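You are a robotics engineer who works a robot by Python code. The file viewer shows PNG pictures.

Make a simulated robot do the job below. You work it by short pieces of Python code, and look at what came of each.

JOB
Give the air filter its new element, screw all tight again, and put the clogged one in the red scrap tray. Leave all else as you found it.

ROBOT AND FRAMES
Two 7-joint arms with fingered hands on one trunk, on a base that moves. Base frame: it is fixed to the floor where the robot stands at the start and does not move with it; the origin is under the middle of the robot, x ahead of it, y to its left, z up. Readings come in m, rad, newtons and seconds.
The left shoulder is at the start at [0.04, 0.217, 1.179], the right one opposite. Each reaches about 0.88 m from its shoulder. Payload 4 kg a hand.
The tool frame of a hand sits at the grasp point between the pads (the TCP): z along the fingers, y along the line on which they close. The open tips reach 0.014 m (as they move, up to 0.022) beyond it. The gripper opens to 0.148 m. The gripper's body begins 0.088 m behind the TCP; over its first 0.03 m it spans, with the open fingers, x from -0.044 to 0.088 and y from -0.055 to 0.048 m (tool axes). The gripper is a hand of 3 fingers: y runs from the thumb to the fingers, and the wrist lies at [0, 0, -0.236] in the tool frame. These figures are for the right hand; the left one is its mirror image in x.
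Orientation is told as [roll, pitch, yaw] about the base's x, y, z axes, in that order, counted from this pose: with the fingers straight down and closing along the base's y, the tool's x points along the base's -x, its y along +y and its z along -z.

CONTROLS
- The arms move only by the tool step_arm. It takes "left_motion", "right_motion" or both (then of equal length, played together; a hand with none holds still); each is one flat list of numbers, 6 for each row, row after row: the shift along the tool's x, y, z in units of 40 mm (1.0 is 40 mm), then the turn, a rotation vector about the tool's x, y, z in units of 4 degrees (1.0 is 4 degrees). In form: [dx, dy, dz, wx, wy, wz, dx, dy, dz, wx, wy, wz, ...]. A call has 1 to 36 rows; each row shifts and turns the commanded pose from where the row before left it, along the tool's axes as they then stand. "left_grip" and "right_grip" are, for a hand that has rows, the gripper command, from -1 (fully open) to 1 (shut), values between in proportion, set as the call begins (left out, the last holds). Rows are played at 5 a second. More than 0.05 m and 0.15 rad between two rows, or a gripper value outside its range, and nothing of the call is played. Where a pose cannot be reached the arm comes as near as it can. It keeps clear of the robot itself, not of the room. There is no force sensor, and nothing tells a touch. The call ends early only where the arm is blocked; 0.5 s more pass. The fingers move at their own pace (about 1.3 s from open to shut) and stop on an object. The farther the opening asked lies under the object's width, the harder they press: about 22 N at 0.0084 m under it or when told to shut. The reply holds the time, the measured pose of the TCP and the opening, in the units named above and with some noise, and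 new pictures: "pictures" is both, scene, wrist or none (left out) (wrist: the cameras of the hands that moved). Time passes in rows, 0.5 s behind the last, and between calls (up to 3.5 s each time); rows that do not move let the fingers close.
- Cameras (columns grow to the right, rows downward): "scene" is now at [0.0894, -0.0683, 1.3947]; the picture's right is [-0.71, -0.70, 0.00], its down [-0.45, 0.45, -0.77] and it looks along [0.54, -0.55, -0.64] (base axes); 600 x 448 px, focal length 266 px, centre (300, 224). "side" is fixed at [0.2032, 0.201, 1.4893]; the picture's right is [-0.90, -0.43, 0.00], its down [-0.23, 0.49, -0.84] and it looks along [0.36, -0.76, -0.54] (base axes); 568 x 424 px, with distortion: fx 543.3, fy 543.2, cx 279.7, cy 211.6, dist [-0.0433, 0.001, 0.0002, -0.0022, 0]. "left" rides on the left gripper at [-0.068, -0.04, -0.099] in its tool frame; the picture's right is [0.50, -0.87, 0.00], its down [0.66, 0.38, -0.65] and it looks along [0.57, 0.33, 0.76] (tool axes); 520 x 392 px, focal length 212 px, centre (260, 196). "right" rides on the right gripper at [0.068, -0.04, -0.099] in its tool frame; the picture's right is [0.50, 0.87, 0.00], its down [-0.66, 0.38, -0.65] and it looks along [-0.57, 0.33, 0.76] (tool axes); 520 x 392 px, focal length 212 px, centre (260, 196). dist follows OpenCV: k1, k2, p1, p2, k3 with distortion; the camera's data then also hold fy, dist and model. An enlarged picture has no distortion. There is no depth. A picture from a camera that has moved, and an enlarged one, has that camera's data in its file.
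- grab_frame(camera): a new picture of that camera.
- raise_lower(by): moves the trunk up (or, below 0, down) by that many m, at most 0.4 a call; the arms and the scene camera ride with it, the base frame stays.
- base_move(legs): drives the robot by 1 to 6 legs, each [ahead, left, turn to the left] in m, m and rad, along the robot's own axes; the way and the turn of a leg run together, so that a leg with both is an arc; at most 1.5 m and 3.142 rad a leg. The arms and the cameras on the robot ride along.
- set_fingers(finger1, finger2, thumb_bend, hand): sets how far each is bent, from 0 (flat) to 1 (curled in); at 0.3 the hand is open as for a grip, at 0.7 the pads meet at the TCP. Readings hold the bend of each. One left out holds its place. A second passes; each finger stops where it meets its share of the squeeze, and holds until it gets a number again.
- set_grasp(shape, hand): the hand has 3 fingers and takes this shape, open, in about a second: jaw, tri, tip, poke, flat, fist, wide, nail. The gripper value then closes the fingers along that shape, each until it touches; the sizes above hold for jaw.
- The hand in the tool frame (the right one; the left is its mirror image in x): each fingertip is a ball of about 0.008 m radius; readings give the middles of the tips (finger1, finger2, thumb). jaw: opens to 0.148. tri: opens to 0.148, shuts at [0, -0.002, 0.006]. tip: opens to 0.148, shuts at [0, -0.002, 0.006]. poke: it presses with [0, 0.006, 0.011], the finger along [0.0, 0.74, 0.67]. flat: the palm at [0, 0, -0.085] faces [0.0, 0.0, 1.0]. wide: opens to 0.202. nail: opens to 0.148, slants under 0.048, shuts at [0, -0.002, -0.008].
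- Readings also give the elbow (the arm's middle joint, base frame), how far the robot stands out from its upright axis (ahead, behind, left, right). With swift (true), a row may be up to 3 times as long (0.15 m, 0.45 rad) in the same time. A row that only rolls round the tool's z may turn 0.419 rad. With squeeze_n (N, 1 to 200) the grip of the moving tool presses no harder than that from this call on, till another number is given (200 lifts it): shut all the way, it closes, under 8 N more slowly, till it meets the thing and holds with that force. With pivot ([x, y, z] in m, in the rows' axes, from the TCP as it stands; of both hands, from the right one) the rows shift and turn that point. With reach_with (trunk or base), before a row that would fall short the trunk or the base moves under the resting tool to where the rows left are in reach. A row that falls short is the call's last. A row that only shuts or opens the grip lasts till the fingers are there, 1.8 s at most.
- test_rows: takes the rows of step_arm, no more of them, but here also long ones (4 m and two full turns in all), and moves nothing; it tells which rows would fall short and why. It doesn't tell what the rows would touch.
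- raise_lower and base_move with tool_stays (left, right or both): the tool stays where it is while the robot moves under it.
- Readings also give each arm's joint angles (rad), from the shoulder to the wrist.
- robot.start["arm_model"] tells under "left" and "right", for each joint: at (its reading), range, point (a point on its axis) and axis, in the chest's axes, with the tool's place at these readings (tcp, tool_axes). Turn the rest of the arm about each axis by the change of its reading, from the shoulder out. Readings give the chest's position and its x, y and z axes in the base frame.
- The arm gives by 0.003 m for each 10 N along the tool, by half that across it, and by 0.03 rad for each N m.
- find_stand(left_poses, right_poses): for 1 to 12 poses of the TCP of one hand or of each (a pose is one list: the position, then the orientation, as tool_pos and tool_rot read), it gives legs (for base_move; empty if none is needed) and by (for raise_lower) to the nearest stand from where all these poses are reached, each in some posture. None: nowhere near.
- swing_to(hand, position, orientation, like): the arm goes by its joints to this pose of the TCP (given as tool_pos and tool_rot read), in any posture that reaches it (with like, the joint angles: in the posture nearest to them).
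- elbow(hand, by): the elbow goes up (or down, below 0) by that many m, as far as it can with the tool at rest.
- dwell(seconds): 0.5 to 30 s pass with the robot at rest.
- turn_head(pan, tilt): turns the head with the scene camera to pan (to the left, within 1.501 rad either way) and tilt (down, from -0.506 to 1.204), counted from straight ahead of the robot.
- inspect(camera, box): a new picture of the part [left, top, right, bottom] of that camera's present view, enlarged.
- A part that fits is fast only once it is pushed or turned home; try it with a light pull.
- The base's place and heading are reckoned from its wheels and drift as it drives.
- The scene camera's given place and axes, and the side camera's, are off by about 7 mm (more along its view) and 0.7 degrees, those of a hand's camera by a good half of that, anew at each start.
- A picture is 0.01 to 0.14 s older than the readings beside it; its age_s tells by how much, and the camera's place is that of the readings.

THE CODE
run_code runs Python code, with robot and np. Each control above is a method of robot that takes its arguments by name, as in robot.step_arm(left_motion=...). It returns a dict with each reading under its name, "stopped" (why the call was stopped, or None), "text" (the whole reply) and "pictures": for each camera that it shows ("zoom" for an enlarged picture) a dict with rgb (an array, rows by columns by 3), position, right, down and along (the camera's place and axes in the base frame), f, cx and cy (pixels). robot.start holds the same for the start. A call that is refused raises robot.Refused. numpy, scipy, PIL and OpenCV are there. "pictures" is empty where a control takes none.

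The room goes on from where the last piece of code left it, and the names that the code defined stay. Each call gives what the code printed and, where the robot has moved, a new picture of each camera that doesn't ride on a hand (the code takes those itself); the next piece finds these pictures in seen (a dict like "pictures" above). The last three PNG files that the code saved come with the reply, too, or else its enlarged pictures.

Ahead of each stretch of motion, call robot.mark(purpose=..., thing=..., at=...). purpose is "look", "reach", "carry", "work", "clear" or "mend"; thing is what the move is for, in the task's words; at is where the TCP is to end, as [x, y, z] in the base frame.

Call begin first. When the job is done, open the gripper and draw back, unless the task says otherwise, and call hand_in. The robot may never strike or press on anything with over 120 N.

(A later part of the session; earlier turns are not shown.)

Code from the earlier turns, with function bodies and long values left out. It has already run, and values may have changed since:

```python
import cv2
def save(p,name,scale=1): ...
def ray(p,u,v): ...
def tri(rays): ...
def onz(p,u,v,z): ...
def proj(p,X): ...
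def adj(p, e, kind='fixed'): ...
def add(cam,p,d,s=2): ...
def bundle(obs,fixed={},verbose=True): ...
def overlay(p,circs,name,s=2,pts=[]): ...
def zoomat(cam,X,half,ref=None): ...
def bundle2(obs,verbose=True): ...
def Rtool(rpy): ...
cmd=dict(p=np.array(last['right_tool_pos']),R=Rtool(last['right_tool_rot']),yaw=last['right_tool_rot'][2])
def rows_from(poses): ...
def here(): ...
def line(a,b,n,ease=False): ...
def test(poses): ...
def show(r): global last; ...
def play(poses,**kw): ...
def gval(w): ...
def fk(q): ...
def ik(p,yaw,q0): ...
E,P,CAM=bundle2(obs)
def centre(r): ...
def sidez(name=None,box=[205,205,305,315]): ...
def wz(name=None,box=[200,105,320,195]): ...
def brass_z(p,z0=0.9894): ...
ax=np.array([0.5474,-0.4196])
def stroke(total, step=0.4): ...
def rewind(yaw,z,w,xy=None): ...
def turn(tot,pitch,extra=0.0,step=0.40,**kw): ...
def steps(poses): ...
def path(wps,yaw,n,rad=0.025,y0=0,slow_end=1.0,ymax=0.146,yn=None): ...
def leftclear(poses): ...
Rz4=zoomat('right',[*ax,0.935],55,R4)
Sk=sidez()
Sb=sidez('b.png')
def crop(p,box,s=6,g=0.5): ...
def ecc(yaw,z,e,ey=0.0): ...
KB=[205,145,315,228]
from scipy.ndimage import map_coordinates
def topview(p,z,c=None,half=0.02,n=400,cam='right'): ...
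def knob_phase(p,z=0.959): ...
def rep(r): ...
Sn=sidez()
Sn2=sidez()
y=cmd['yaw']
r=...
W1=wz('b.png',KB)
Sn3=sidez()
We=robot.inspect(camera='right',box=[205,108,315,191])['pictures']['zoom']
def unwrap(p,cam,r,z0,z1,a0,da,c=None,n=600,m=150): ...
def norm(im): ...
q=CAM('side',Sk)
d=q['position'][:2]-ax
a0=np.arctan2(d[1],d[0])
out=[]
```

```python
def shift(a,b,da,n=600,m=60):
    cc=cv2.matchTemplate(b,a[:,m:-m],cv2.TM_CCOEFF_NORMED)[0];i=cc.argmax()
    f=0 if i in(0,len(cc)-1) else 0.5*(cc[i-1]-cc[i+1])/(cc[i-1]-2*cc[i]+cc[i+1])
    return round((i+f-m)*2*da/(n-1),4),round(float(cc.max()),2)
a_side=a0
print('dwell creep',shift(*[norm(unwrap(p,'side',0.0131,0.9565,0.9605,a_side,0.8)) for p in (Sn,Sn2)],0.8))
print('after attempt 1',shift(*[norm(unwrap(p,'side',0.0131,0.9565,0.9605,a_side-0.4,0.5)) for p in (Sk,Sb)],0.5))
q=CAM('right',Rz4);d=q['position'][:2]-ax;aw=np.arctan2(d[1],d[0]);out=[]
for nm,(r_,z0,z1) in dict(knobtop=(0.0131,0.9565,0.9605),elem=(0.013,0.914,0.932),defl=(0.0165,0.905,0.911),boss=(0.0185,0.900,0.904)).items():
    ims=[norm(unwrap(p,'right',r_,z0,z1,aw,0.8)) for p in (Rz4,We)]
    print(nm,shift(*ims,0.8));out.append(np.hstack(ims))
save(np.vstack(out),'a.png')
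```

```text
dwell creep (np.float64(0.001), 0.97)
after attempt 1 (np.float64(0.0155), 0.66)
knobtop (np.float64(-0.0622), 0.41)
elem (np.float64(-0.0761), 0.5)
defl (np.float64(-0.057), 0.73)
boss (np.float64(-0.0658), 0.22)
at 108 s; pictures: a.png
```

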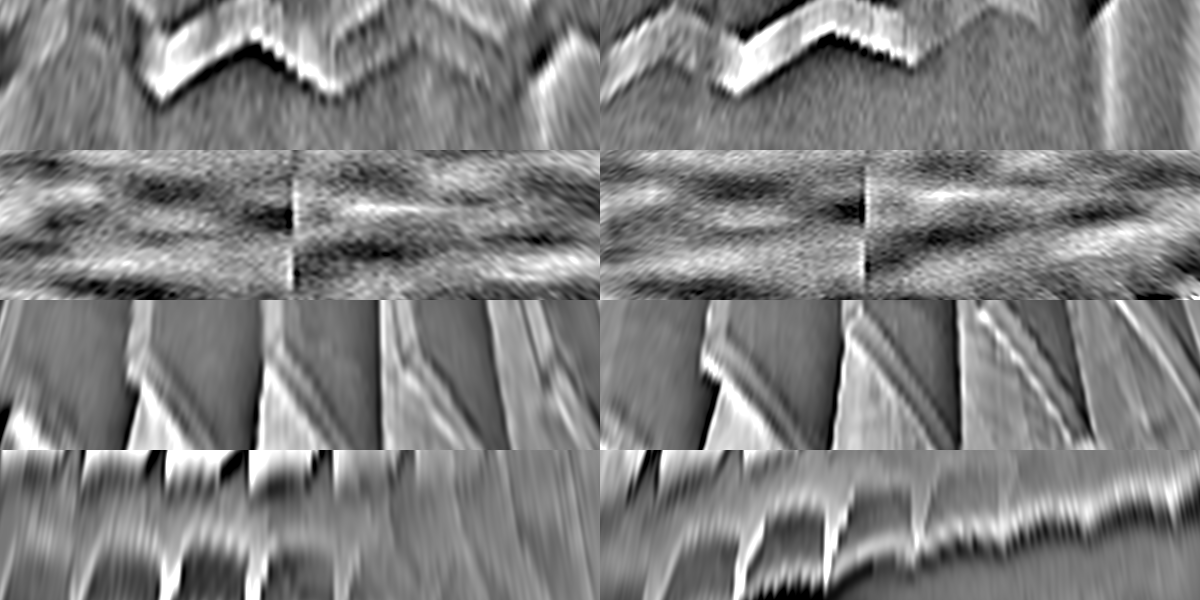

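```python
robot.mark(purpose='mend',thing='black knob on the element',at=[*map(float,ax),0.943])
r=play(line(here(),ecc(-0.45,0.943,0.004),4),right_grip=gval(0.056));rep(r)
r=play([here()],right_grip=1.0);rep(r)
robot.mark(purpose='work',thing='black knob on the element',at=[*map(float,ax),0.953])
r=play([ecc(-0.45+a,z,0.004) for a,z in ((0.0,0.947),(0.04,0.951),(0.12,0.9535),(0.24,0.9535),(0.36,0.9535),(0.45,0.9535))]);rep(r)
W1=wz('b.png',KB);print(knob_phase(W1));Sn4=sidez('c.png')
```

```text
t 109.8 stop None pos [0.5434, -0.4178, 0.9448] rot [0.002, 0.0, -0.453] err mm [-0.4  0.1  1.8] dyaw -0.003 w 0.0544 
   q [-0.871, 2.115, 0.653, 2.143, -1.812, 1.353, 2.569] tips [[0.0311, 0.0187, 0.0058], [-0.0309, 0.0185, 0.006], [0.0003, -0.0361, 0.006]] chest z 1.1797
   tool-frame give mm [ 0.4 -0.1 -1.8] knob in tool [0.2 0.  5.9] r 28.1 z_t 0.9389 bend [0.55, 0.55, 0.55] chest [0.153, -0.0858, 1.1797]
t 111.4 stop None pos [0.5433, -0.4177, 0.9447] rot [0.001, -0.001, -0.45] err mm [-0.5  0.2  1.7] dyaw 0.0 w 0.0238 
   q [-0.871, 2.115, 0.653, 2.145, -1.812, 1.353, 2.567] tips [[0.0153, 0.0085, 0.0054], [-0.0197, 0.0122, 0.0063], [-0.0006, -0.0212, 0.0057]] chest z 1.1797
   tool-frame give mm [ 0.5 -0.1 -1.7] knob in tool [-3.4 -0.6  5.8] r 12.8 z_t 0.9389 bend [0.65, 0.61, 0.64] chest [0.1531, -0.0858, 1.1797]
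t 113.2 stop None pos [0.5413, -0.4211, 0.9465] rot [0.006, 0.006, -0.008] err mm [-2.1 -1.5 -7. ] dyaw -0.008 w 0.0211 
   q [-0.845, 2.117, 0.628, 2.145, -1.791, 1.346, 2.11] tips [[0.0095, 0.0107, 0.0047], [-0.0221, 0.0049, 0.0063], [0.0002, -0.0152, 0.0041]] chest z 1.1787
   tool-frame give mm [ 2.  -1.6  7. ] knob in tool [-5.1  1.3  5. ] r 9.4 z_t 0.9414 bend [0.67, 0.62, 0.65] chest [0.1561, -0.0861, 1.1787]
(np.float64(-0.181), array([ 0.56, -0.44, 12.89]), np.float64(0.3))
at 113 s; pictures: scene, side, b.png, c.png
```

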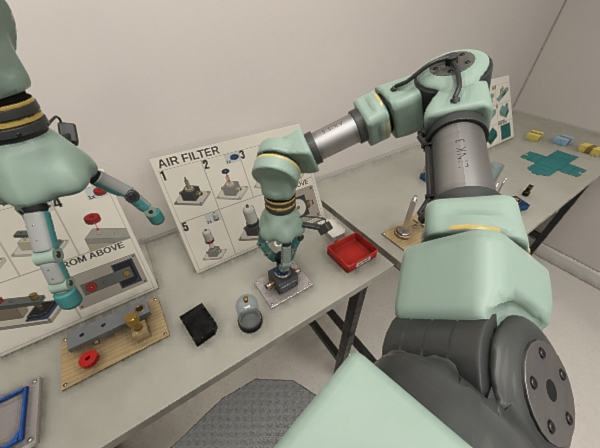

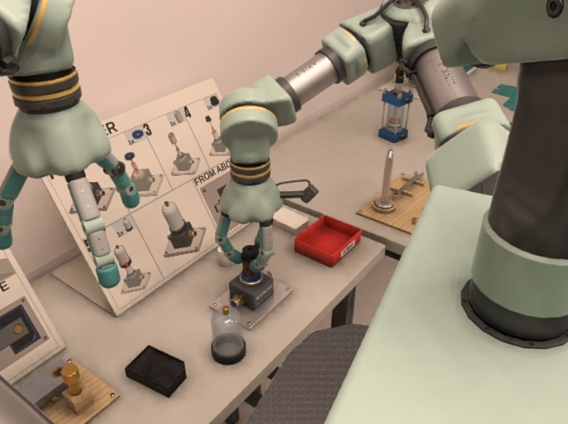

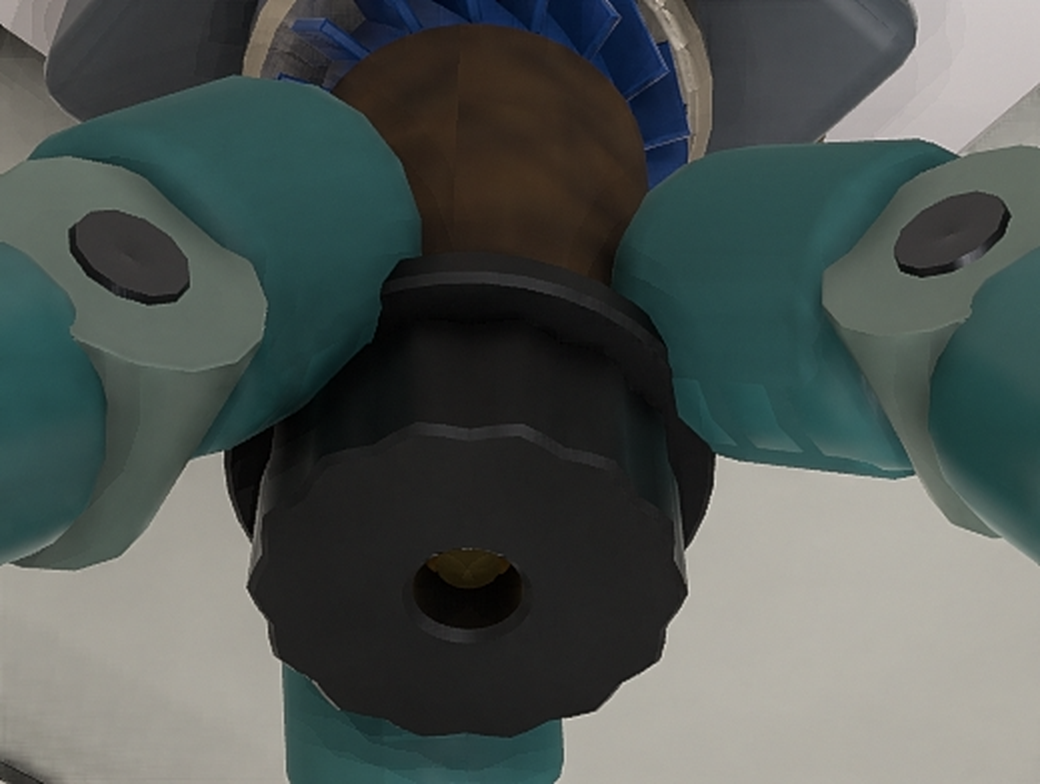

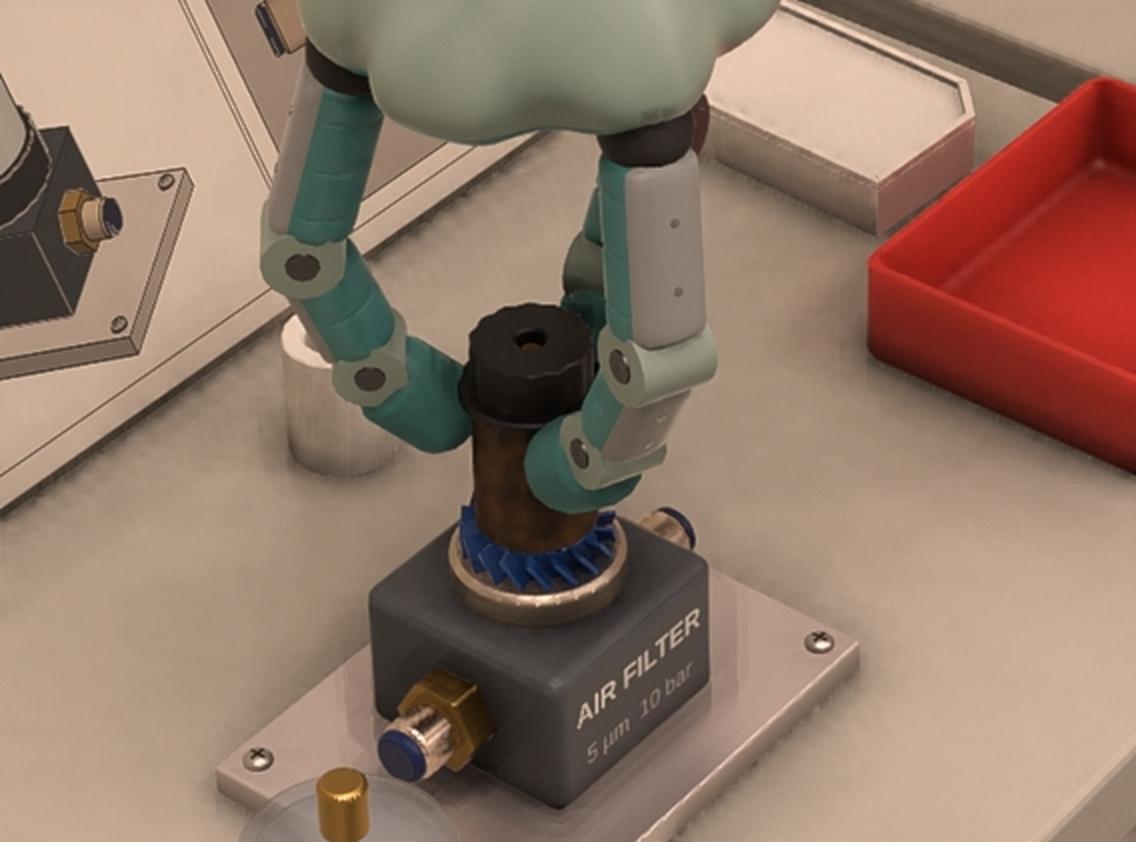

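```python
y=cmd['yaw']
r=play([ecc(y-0.83*k/8,0.9535,0.004-0.008*k/8) for k in range(1,9)]);rep(r)
W1=wz('b.png',KB);print(knob_phase(W1));Sn4=sidez('c.png')
```

```text
t 115.2 stop None pos [0.5499, -0.4244, 0.9461] rot [0.0, 0.014, -0.819] err mm [-0.2 -1.8 -7.4] dyaw 0.011 w 0.0202 
   q [-0.876, 2.103, 0.679, 2.112, -1.798, 1.391, 2.882] tips [[0.0214, 0.0027, 0.0064], [-0.0073, 0.0117, 0.0025], [0.0002, -0.0165, 0.0051]] chest z 1.1775
   tool-frame give mm [-1.3 -1.4  7.4] knob in tool [ 4.7 -0.2  4.7] r 8.9 z_t 0.9415 bend [0.63, 0.69, 0.64] chest [0.1568, -0.0875, 1.1775]
(np.float64(-0.204), array([ 1.53,  0.48, 12.98]), np.float64(0.31))
at 115 s; pictures: scene, side, b.png, c.png
```

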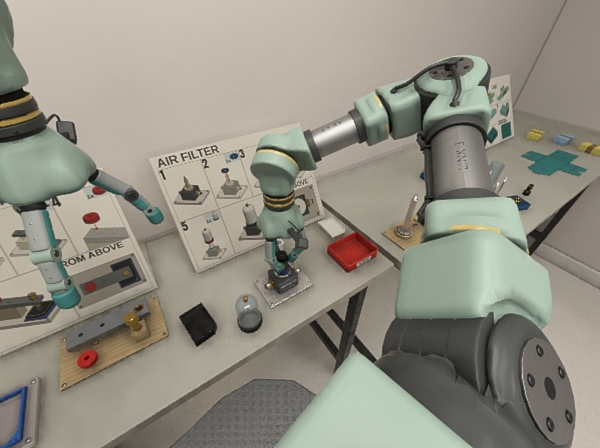

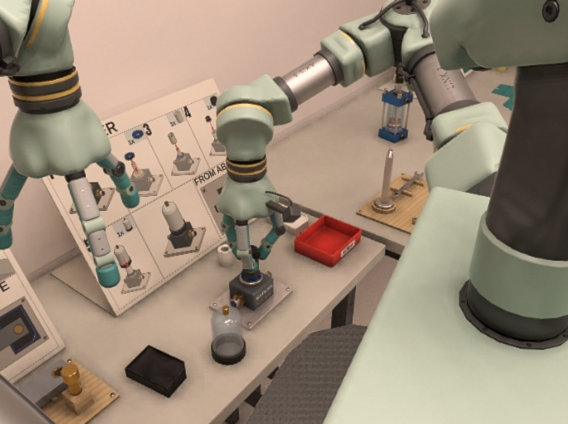

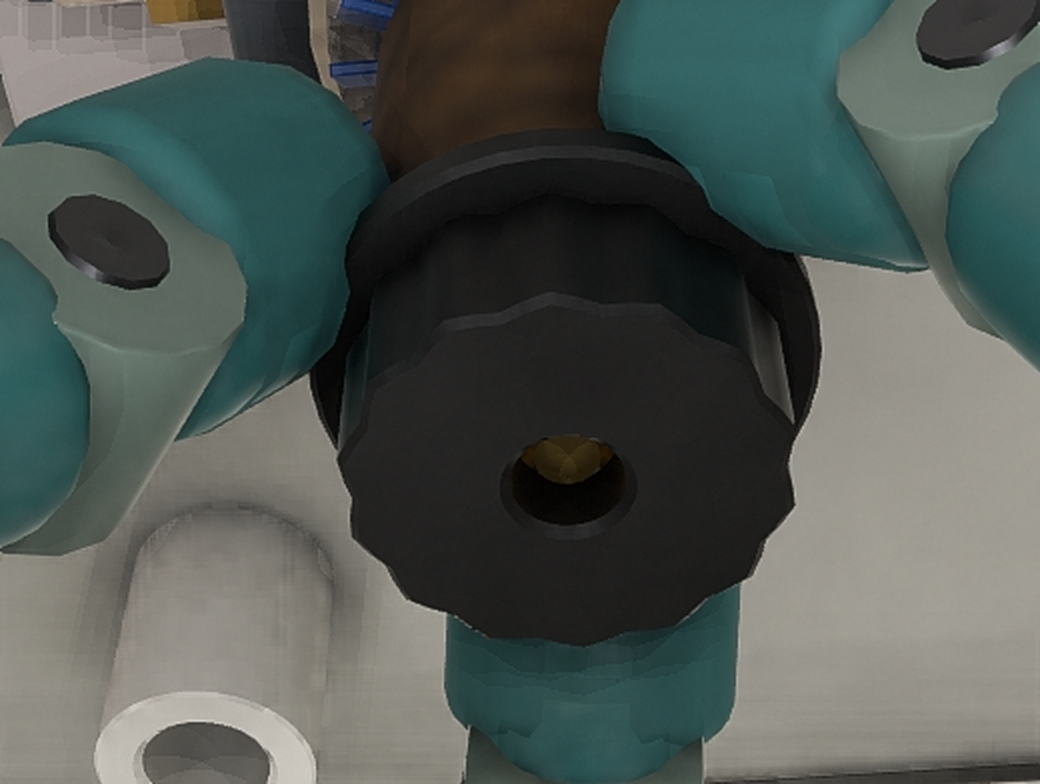

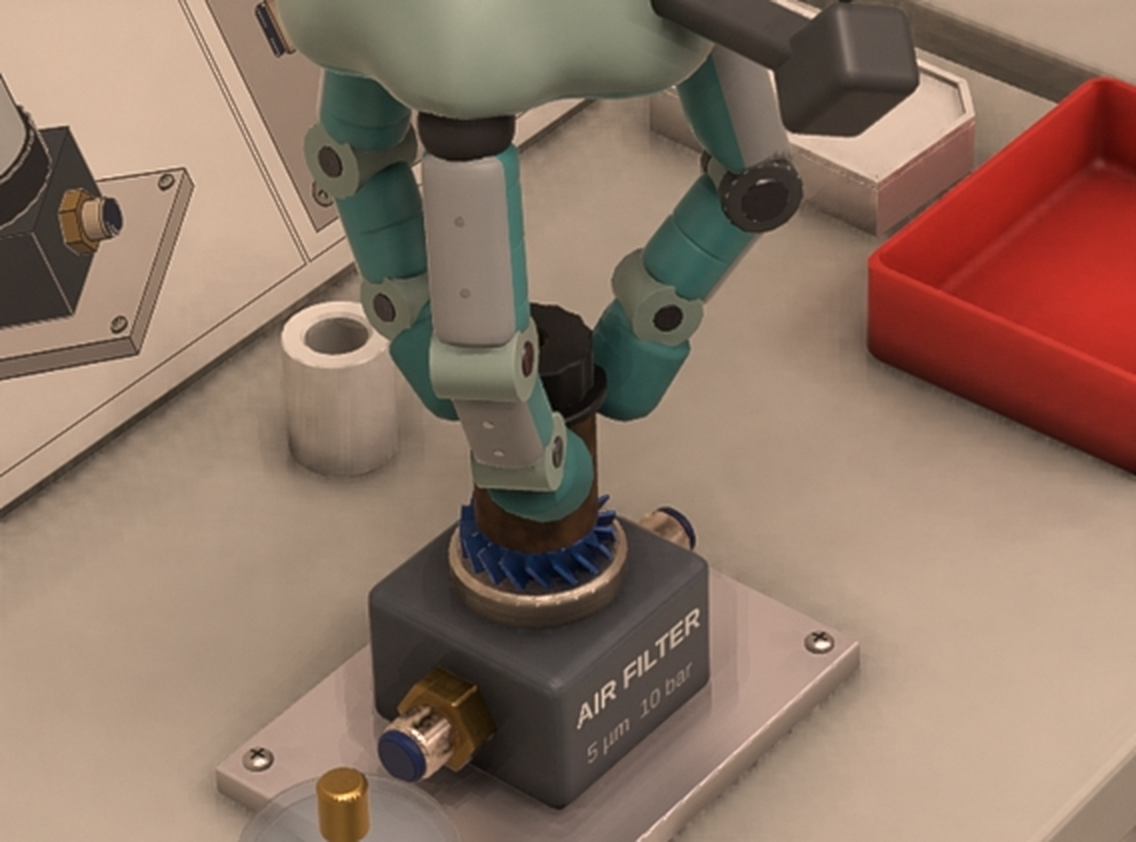

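```python
def geo(r):
    R=Rtool(r['right_tool_rot']);p=np.array(r['right_tool_pos']);T=np.array(r['right_fingertips'])
    c=R.T@(np.array([*ax,p[2]-0.006])-p);g=R.T@(p-cmd['p'])
    print('   give',np.round(g*1000,1),'c',np.round(c[:2]*1000,1),[(n,round(np.degrees(np.arctan2(*(t-c)[1::-1]))),round(np.linalg.norm((t-c)[:2])*1000,1),round((p+R@t)[2],4)) for n,t in zip(('f1','f2','th'),T)],r['right_bend'])
robot.mark(purpose='mend',thing='black knob on the element',at=[*map(float,ax),0.945])
y=cmd['yaw']
r=play([ecc(y+0.05,0.948,-0.004),ecc(y+0.1,0.946,-0.003),ecc(y+0.12,0.945,0.002,0.002),ecc(y+0.14,0.945,0.007,0.004),ecc(y+0.15,0.945,0.0095,0.006)],right_grip=gval(0.062));geo(r)
r=robot.set_fingers(finger1=0.6,finger2=0.72,thumb_bend=0.70,hand='right');show(r);geo(r)
robot.mark(purpose='work',thing='black knob on the element',at=[*map(float,ax),0.95])
y=cmd['yaw']
r=play([ecc(y+a,z,e,0.006) for a,z,e in ((0.02,0.947,0.0075),(0.04,0.949,0.005),(0.06,0.950,0.003))]);geo(r)
W1=wz('b.png',KB);print(knob_phase(W1))
```

```text
t 116.8 stop None pos [0.5443, -0.4081, 0.9454] rot [-0.001, 0.0, -0.686] err mm [0.5 0.9 0.4] dyaw -0.006 w 0.0626 
   q [-0.885, 2.133, 0.681, 2.152, -1.81, 1.36, 2.827] tips [[0.0339, 0.0193, 0.0061], [-0.0344, 0.0191, 0.0054], [0.0002, -0.0389, 0.0052]] chest z 1.1765
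   give [ 0.1  1.  -0.4] c [-9.7 -6.9] [('f1', 31, np.float64(50.9), np.float64(0.9393)), ('f2', 134, np.float64(35.9), np.float64(0.94)), ('th', -73, np.float64(33.5), np.float64(0.9402))] [0.53, 0.53, 0.53]
t 118.1 stop None pos [0.5399, -0.411, 0.9447] rot [-0.006, 0.004, -0.69] err mm [-3.9 -2.  -0.3] dyaw -0.01 w 0.0233 
   q [-0.885, 2.133, 0.677, 2.154, -1.808, 1.365, 2.829] tips [[0.023, 0.0134, 0.0065], [-0.0189, 0.0133, 0.009], [0.0006, -0.0178, 0.009]] chest z 1.1765
   give [ 1.7 -4.   0.3] c [-11.3  -1.8] [('f1', 24, np.float64(37.5), np.float64(0.9382)), ('f2', 117, np.float64(16.9), np.float64(0.9355)), ('th', -53, np.float64(19.9), np.float64(0.9358))] [0.6, 0.6, 0.68]
t 119.2 stop None pos [0.54, -0.4144, 0.9469] rot [-0.005, 0.012, -0.637] err mm [-8.4 -1.4 -3.1] dyaw -0.017 w 0.0219 
   q [-0.873, 2.126, 0.667, 2.14, -1.791, 1.368, 2.742] tips [[0.023, 0.0134, 0.0065], [-0.0177, 0.0151, 0.0099], [0.0, -0.0153, 0.0079]] chest z 1.1766
   give [ 5.9 -6.2  3.2] c [-9.1  0.3] [('f1', 22, np.float64(34.7), np.float64(0.9406)), ('f2', 120, np.float64(17.2), np.float64(0.9367)), ('th', -60, np.float64(18.0), np.float64(0.9391))] [0.6, 0.6, 0.68]
(np.float64(0.09), array([ 3.93,  0.87, 11.91]), np.float64(0.1))
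at 119 s; pictures: scene, side, b.png
```

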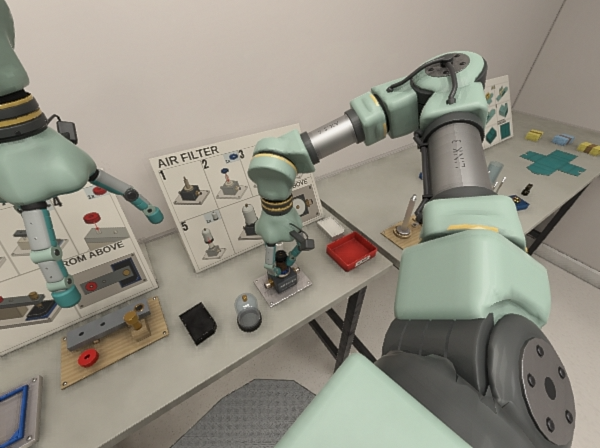

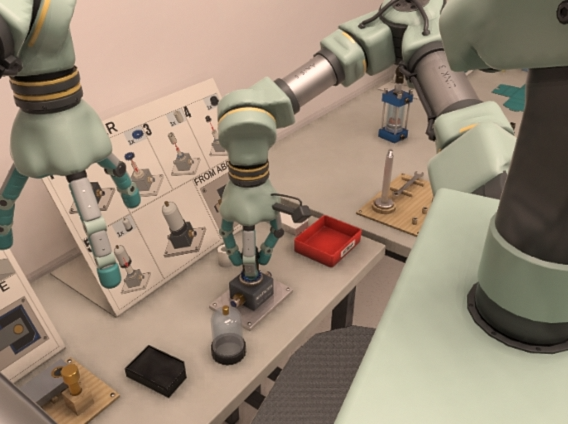

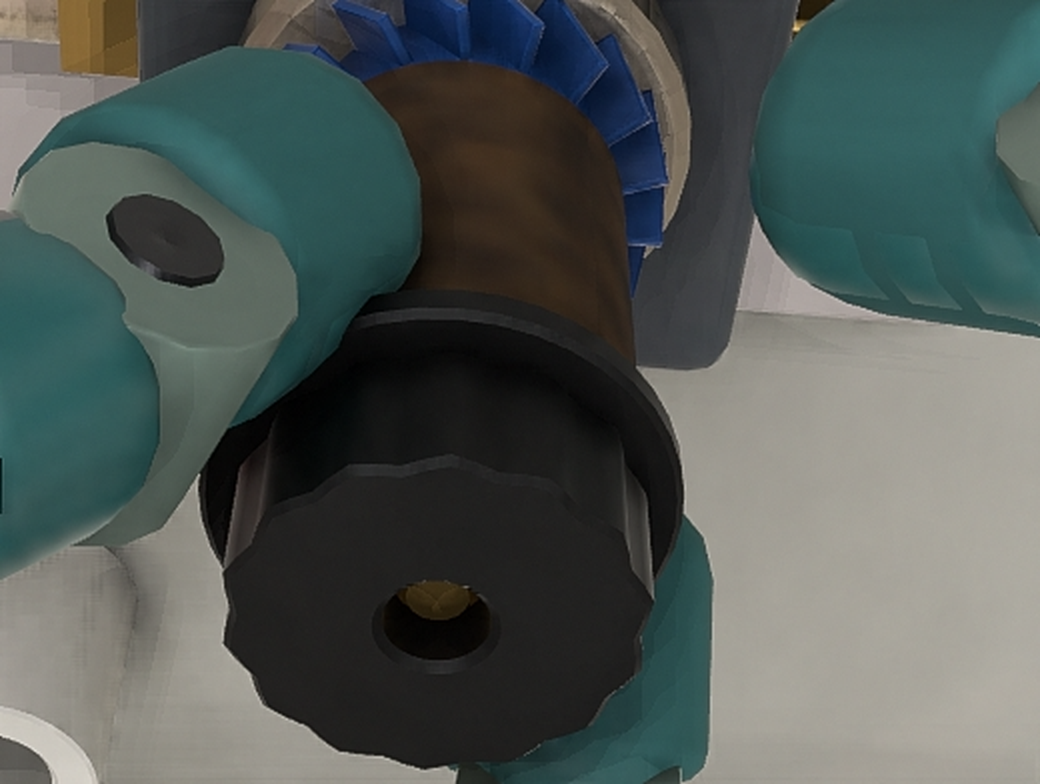

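```python
def kp(name=None):
    p=zoomat('right',[*ax,0.955],58)
    if name: save(p,name,2)
    return knob_phase(p)
print(kp())
y=cmd['yaw']
r=play([ecc(y+a,0.950,e,ey) for a,e,ey in ((0.04,0.0015,0.0052),(0.08,0.0,0.0044),(0.12,-0.0012,0.0037),(0.16,-0.002,0.003))]);geo(r)
print(kp('b.png'))
```

```text
(np.float64(-0.199), array([ 1.7 ,  1.37, 12.92]), np.float64(0.29))
t 120.5 stop None pos [0.541, -0.4183, 0.9478] rot [-0.007, 0.018, -0.472] err mm [-9.5 -0.5 -2.2] dyaw -0.012 w 0.0225 
   q [-0.88, 2.122, 0.67, 2.122, -1.789, 1.379, 2.555] tips [[0.023, 0.0134, 0.0065], [-0.0167, 0.0161, 0.0096], [0.0002, -0.0151, 0.009]] chest z 1.1775
   give [ 8.2 -4.8  2.4] c [-6.4  1.8] [('f1', 22, np.float64(31.6), np.float64(0.9416)), ('f2', 126, np.float64(17.6), np.float64(0.9378)), ('th', -69, np.float64(18.1), np.float64(0.9389))] [0.6, 0.61, 0.68]
(np.float64(-0.193), array([ 0.45,  1.09, 12.81]), np.float64(0.29))
at 120 s; pictures: scene, side, b.png
```

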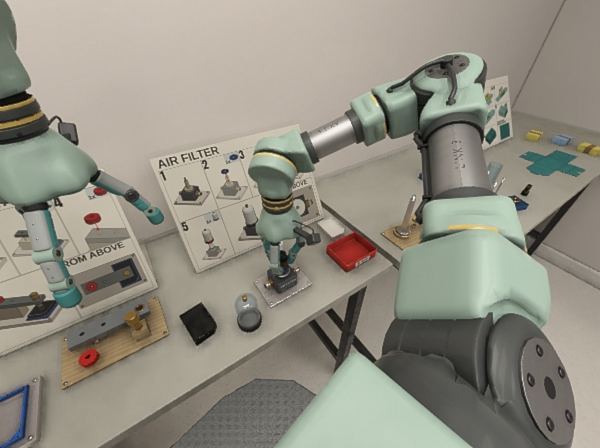

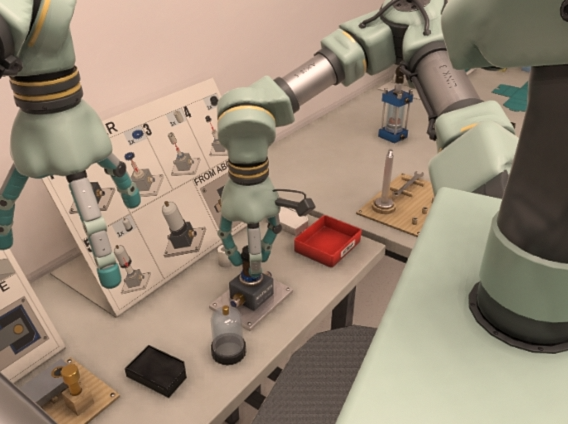

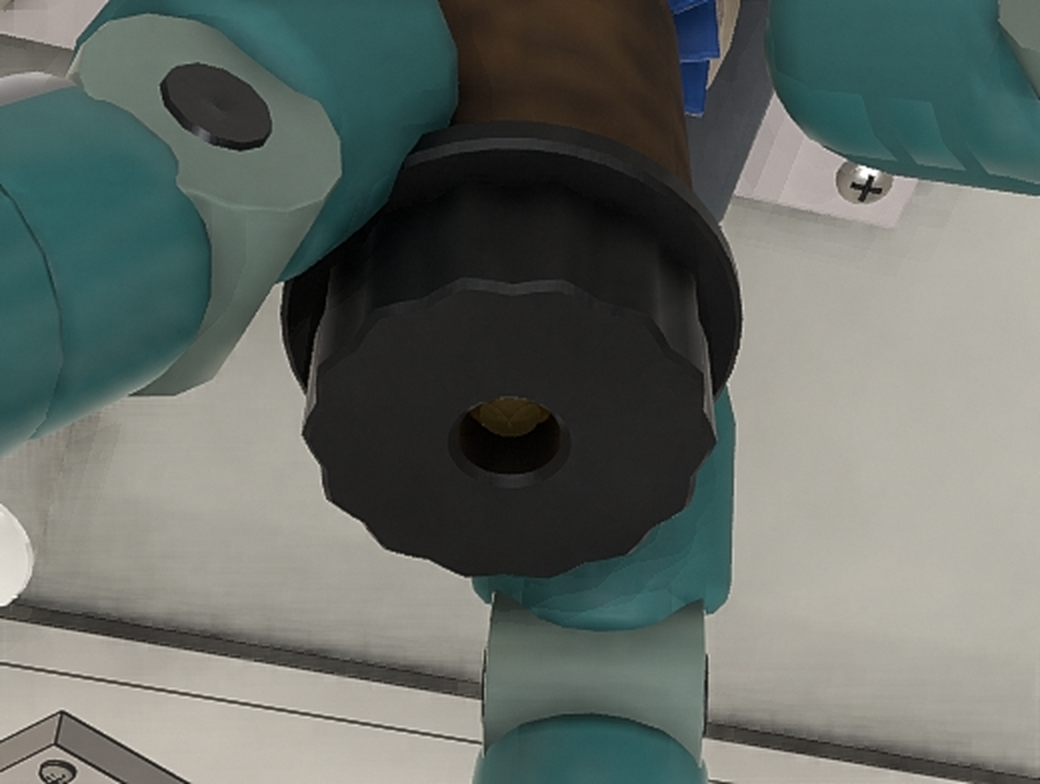

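```python
robot.mark(purpose='mend',thing='black knob on the element',at=[*map(float,ax),0.959])
y=cmd['yaw']
r=play([ecc(y,0.948,0.002,0.002),ecc(y,0.947,0.006,0.001)]);geo(r)
r=play([ecc(y,0.947,0.006,0.002),ecc(y-0.05,0.949,0.007,0.004),ecc(y-0.12,0.954,0.008,0.006),ecc(y-0.2,0.959,0.0085,0.0065)],right_grip=gval(0.064));geo(r)
r=robot.set_fingers(finger1=0.6,finger2=0.72,thumb_bend=0.68,hand='right');show(r);geo(r)
robot.mark(purpose='work',thing='black knob on the element',at=[*map(float,ax),0.958])
y=cmd['yaw']
r=play([ecc(y+a,0.958,e,0.0065) for a,e in ((0.08,0.0085),(0.18,0.008),(0.28,0.007),(0.37,0.0055),(0.44,0.004))]);geo(r)
print(kp('b.png'))
```

```text
t 121.3 stop None pos [0.5388, -0.4188, 0.9471] rot [-0.007, 0.006, -0.468] err mm [-3.7 -2.8  0.1] dyaw -0.008 w 0.02 
   q [-0.869, 2.114, 0.663, 2.147, -1.81, 1.379, 2.574] tips [[0.023, 0.0134, 0.0065], [-0.0197, 0.0186, 0.0097], [-0.0006, -0.0129, 0.0082]] chest z 1.1782
   give [ 2.  -4.1 -0.1] c [-8.1  3.2] [('f1', 18, np.float64(32.7), np.float64(0.9406)), ('f2', 127, np.float64(19.3), np.float64(0.9372)), ('th', -65, np.float64(17.8), np.float64(0.939))] [0.6, 0.59, 0.7]
t 122.6 stop None pos [0.5444, -0.4115, 0.9612] rot [-0.001, 0.001, -0.66] err mm [-0.3 -2.2  2.2] dyaw 0.0 w 0.0711 
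   q [-0.848, 2.124, 0.689, 2.149, -1.791, 1.401, 2.765] tips [[0.0425, 0.0248, 0.0066], [-0.0352, 0.0211, 0.0061], [0.0003, -0.0419, 0.0043]] chest z 1.1784
   give [-1.2 -1.9 -2.2] c [-7.3 -4.6] [('f1', 30, np.float64(57.8), np.float64(0.9546)), ('f2', 137, np.float64(37.9), np.float64(0.955)), ('th', -78, np.float64(38.1), np.float64(0.9569))] [0.48, 0.52, 0.51]
t 124.1 stop None pos [0.5419, -0.4138, 0.9614] rot [-0.006, 0.001, -0.664] err mm [-2.8 -4.5  2.4] dyaw -0.004 w 0.0232 
   q [-0.845, 2.124, 0.686, 2.15, -1.792, 1.408, 2.766] tips [[0.0234, 0.0122, 0.0055], [-0.0197, 0.0151, 0.0094], [0.0007, -0.0173, 0.0079]] chest z 1.1794
   give [-0.6 -5.3 -2.4] c [-7.9 -1.1] [('f1', 23, np.float64(34.0), np.float64(0.9559)), ('f2', 126, np.float64(20.1), np.float64(0.9519)), ('th', -62, np.float64(18.3), np.float64(0.9536))] [0.6, 0.6, 0.67]
t 125.9 stop None pos [0.5361, -0.4148, 0.9607] rot [-0.002, 0.01, -0.234] err mm [-8.8 -2.4  2.7] dyaw -0.014 w 0.0215 
   q [-0.834, 2.121, 0.661, 2.15, -1.78, 1.396, 2.328] tips [[0.0234, 0.0122, 0.0055], [-0.0228, 0.0151, 0.0102], [-0.0004, -0.0142, 0.0065]] chest z 1.1793
   give [ 8.  -4.4 -2.6] c [-12.2  -2. ] [('f1', 22, np.float64(38.3), np.float64(0.9554)), ('f2', 122, np.float64(20.2), np.float64(0.9502)), ('th', -46, np.float64(16.9), np.float64(0.9542))] [0.6, 0.59, 0.68]
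(np.float64(-0.188), array([-0.11,  0.47, 12.82]), np.float64(0.3))
at 126 s; pictures: scene, side, b.png
```

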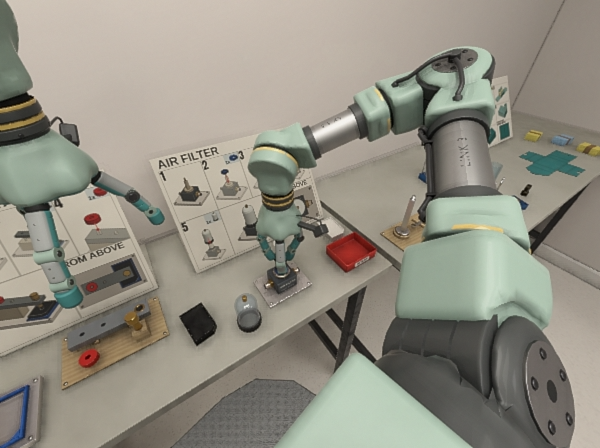

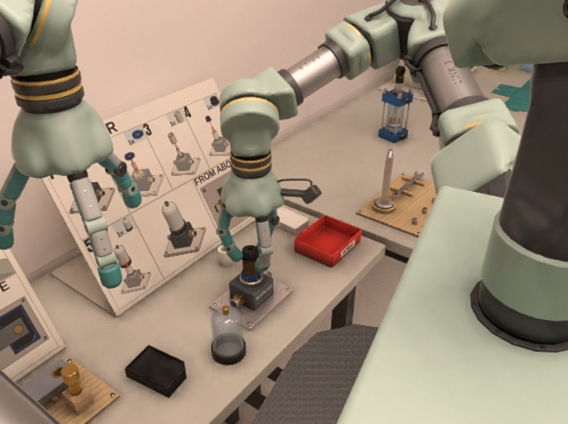

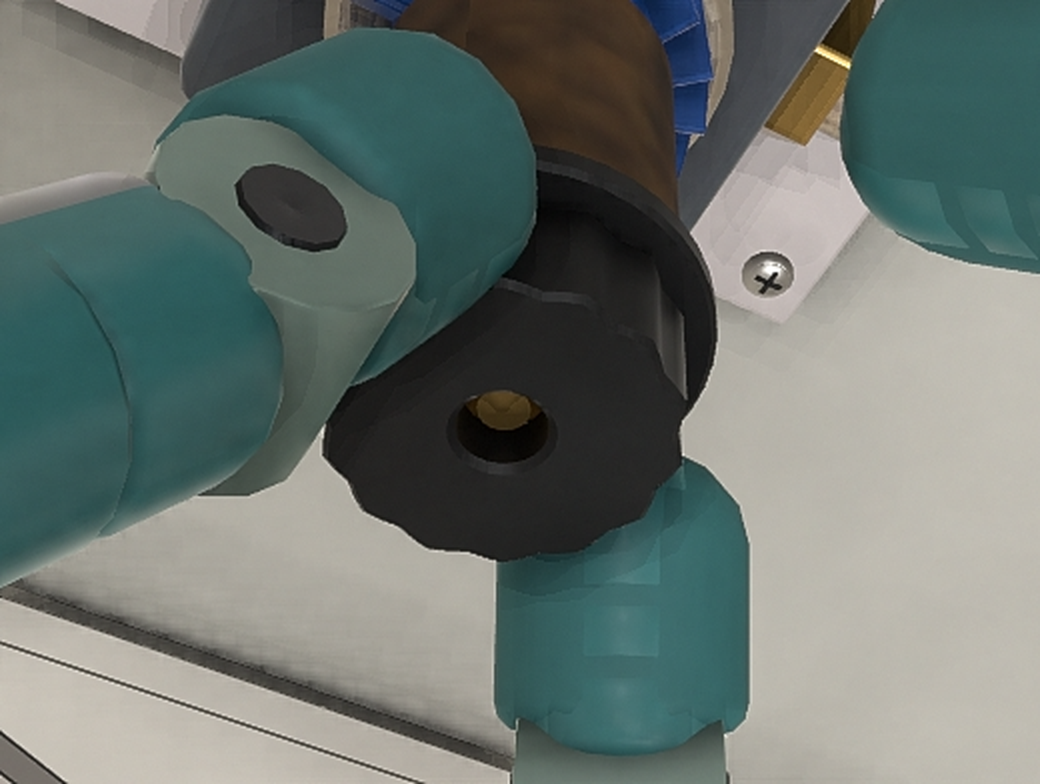

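```python
y=cmd['yaw']
r=play([ecc(y+a,0.958,e,ey) for a,e,ey in ((-0.01,0.003,0.0052),(-0.03,0.0015,0.004),(-0.05,0.0,0.003),(-0.07,-0.0012,0.002))]);geo(r)
print(kp('b.png'))
```

```text
t 127.0 stop None pos [0.5377, -0.4191, 0.9598] rot [0.001, 0.017, -0.303] err mm [-11.4  -1.1   1.8] dyaw -0.013 w 0.0202 
   q [-0.84, 2.115, 0.66, 2.129, -1.768, 1.398, 2.367] tips [[0.0234, 0.0122, 0.0055], [-0.0209, 0.0177, 0.01], [0.0002, -0.0125, 0.0062]] chest z 1.1779
   give [10.6 -4.4 -1.6] c [-9.5  2.4] [('f1', 17, np.float64(34.3), np.float64(0.9547)), ('f2', 127, np.float64(19.1), np.float64(0.9495)), ('th', -57, np.float64(17.8), np.float64(0.9536))] [0.6, 0.58, 0.68]
(np.float64(-0.185), array([-0.12,  0.79, 12.87]), np.float64(0.3))
at 127 s; pictures: scene, side, b.png
```

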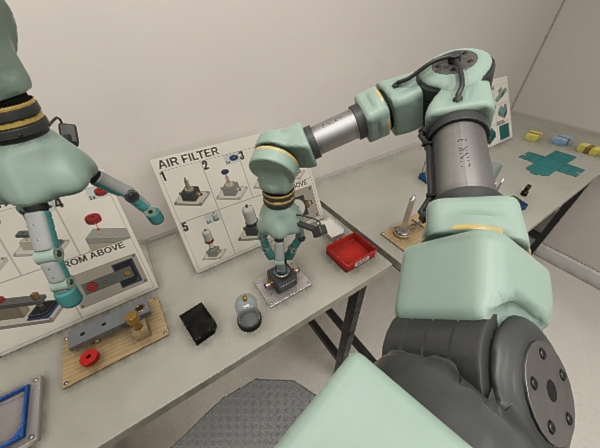

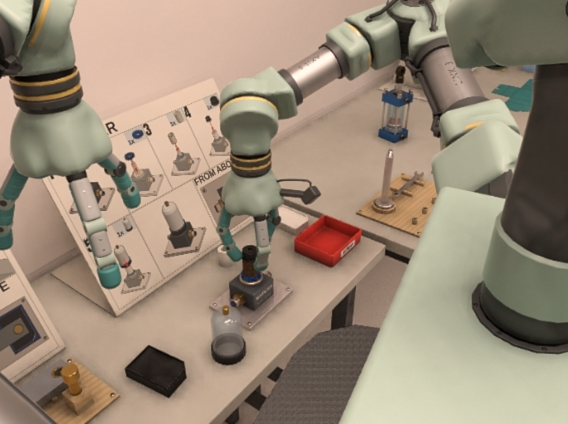

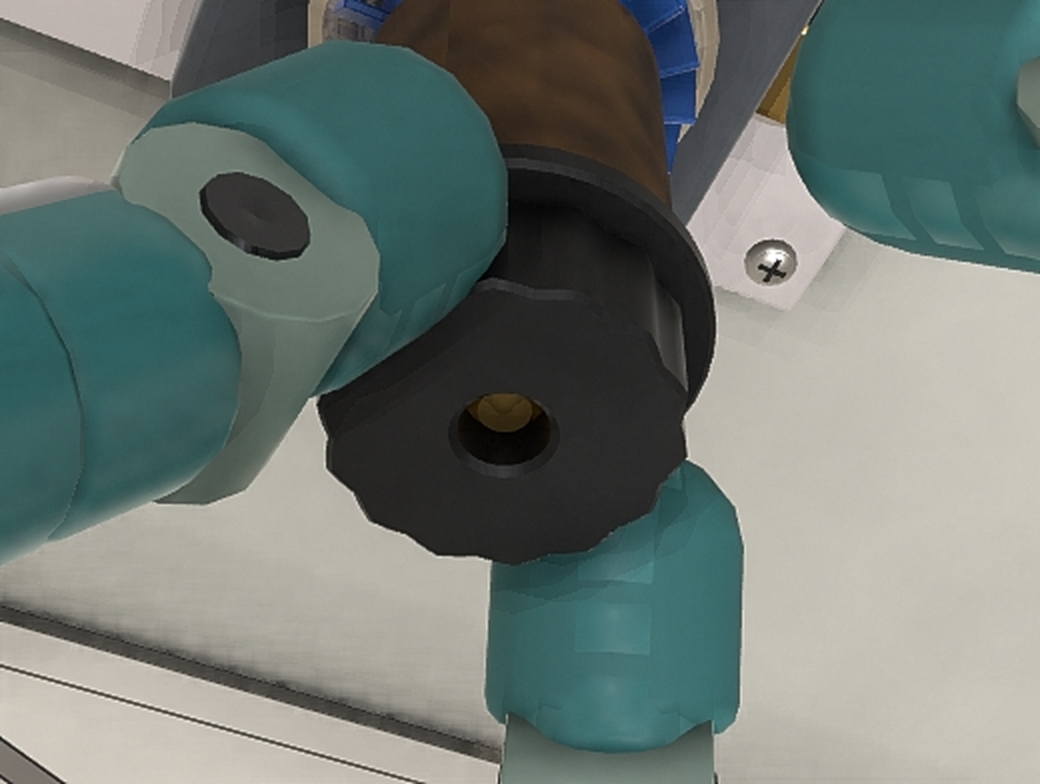

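```python
ref=norm(unwrap(Sk,'side',0.0131,0.9565,0.9605,a_side,0.8))
def sp(): 
    p=sidez();return shift(ref,norm(unwrap(p,'side',0.0131,0.9565,0.9605,a_side,0.8)),0.8)
print(sp(),kp())
r=robot.dwell(seconds=4);show(r);geo(r);print(sp(),kp('b.png'));sidez('a.png')
print(r['chest position'],r['chest axes'])
```

```text
(np.float64(0.0063), 0.83) (np.float64(-0.185), array([-0.11,  0.79, 12.88]), np.float64(0.3))
t 131.0 stop None pos [0.5378, -0.4194, 0.9598] rot [0.003, 0.017, -0.305] err mm [-11.3  -1.4   1.8] dyaw -0.015 w 0.0201 
   q [-0.838, 2.114, 0.66, 2.128, -1.768, 1.398, 2.367] tips [[0.0234, 0.0122, 0.0055], [-0.0209, 0.0177, 0.01], [0.0002, -0.0125, 0.0062]] chest z 1.1779
   give [10.4 -4.7 -1.6] c [-9.3  2.7] [('f1', 16, np.float64(34.1), np.float64(0.9547)), ('f2', 128, np.float64(19.0), np.float64(0.9495)), ('th', -58, np.float64(17.9), np.float64(0.9536))] [0.6, 0.58, 0.68]
(np.float64(0.0015), 0.82) (np.float64(-0.184), array([-0.12,  0.84, 12.85]), np.float64(0.3))
[0.1486, -0.0834, 1.1779] [[1.0, 0.0005, 0.0001], [-0.0005, 1.0, 0.0018], [-0.0001, -0.0018, 1.0]]
at 131 s; pictures: scene, side, b.png, a.png
```

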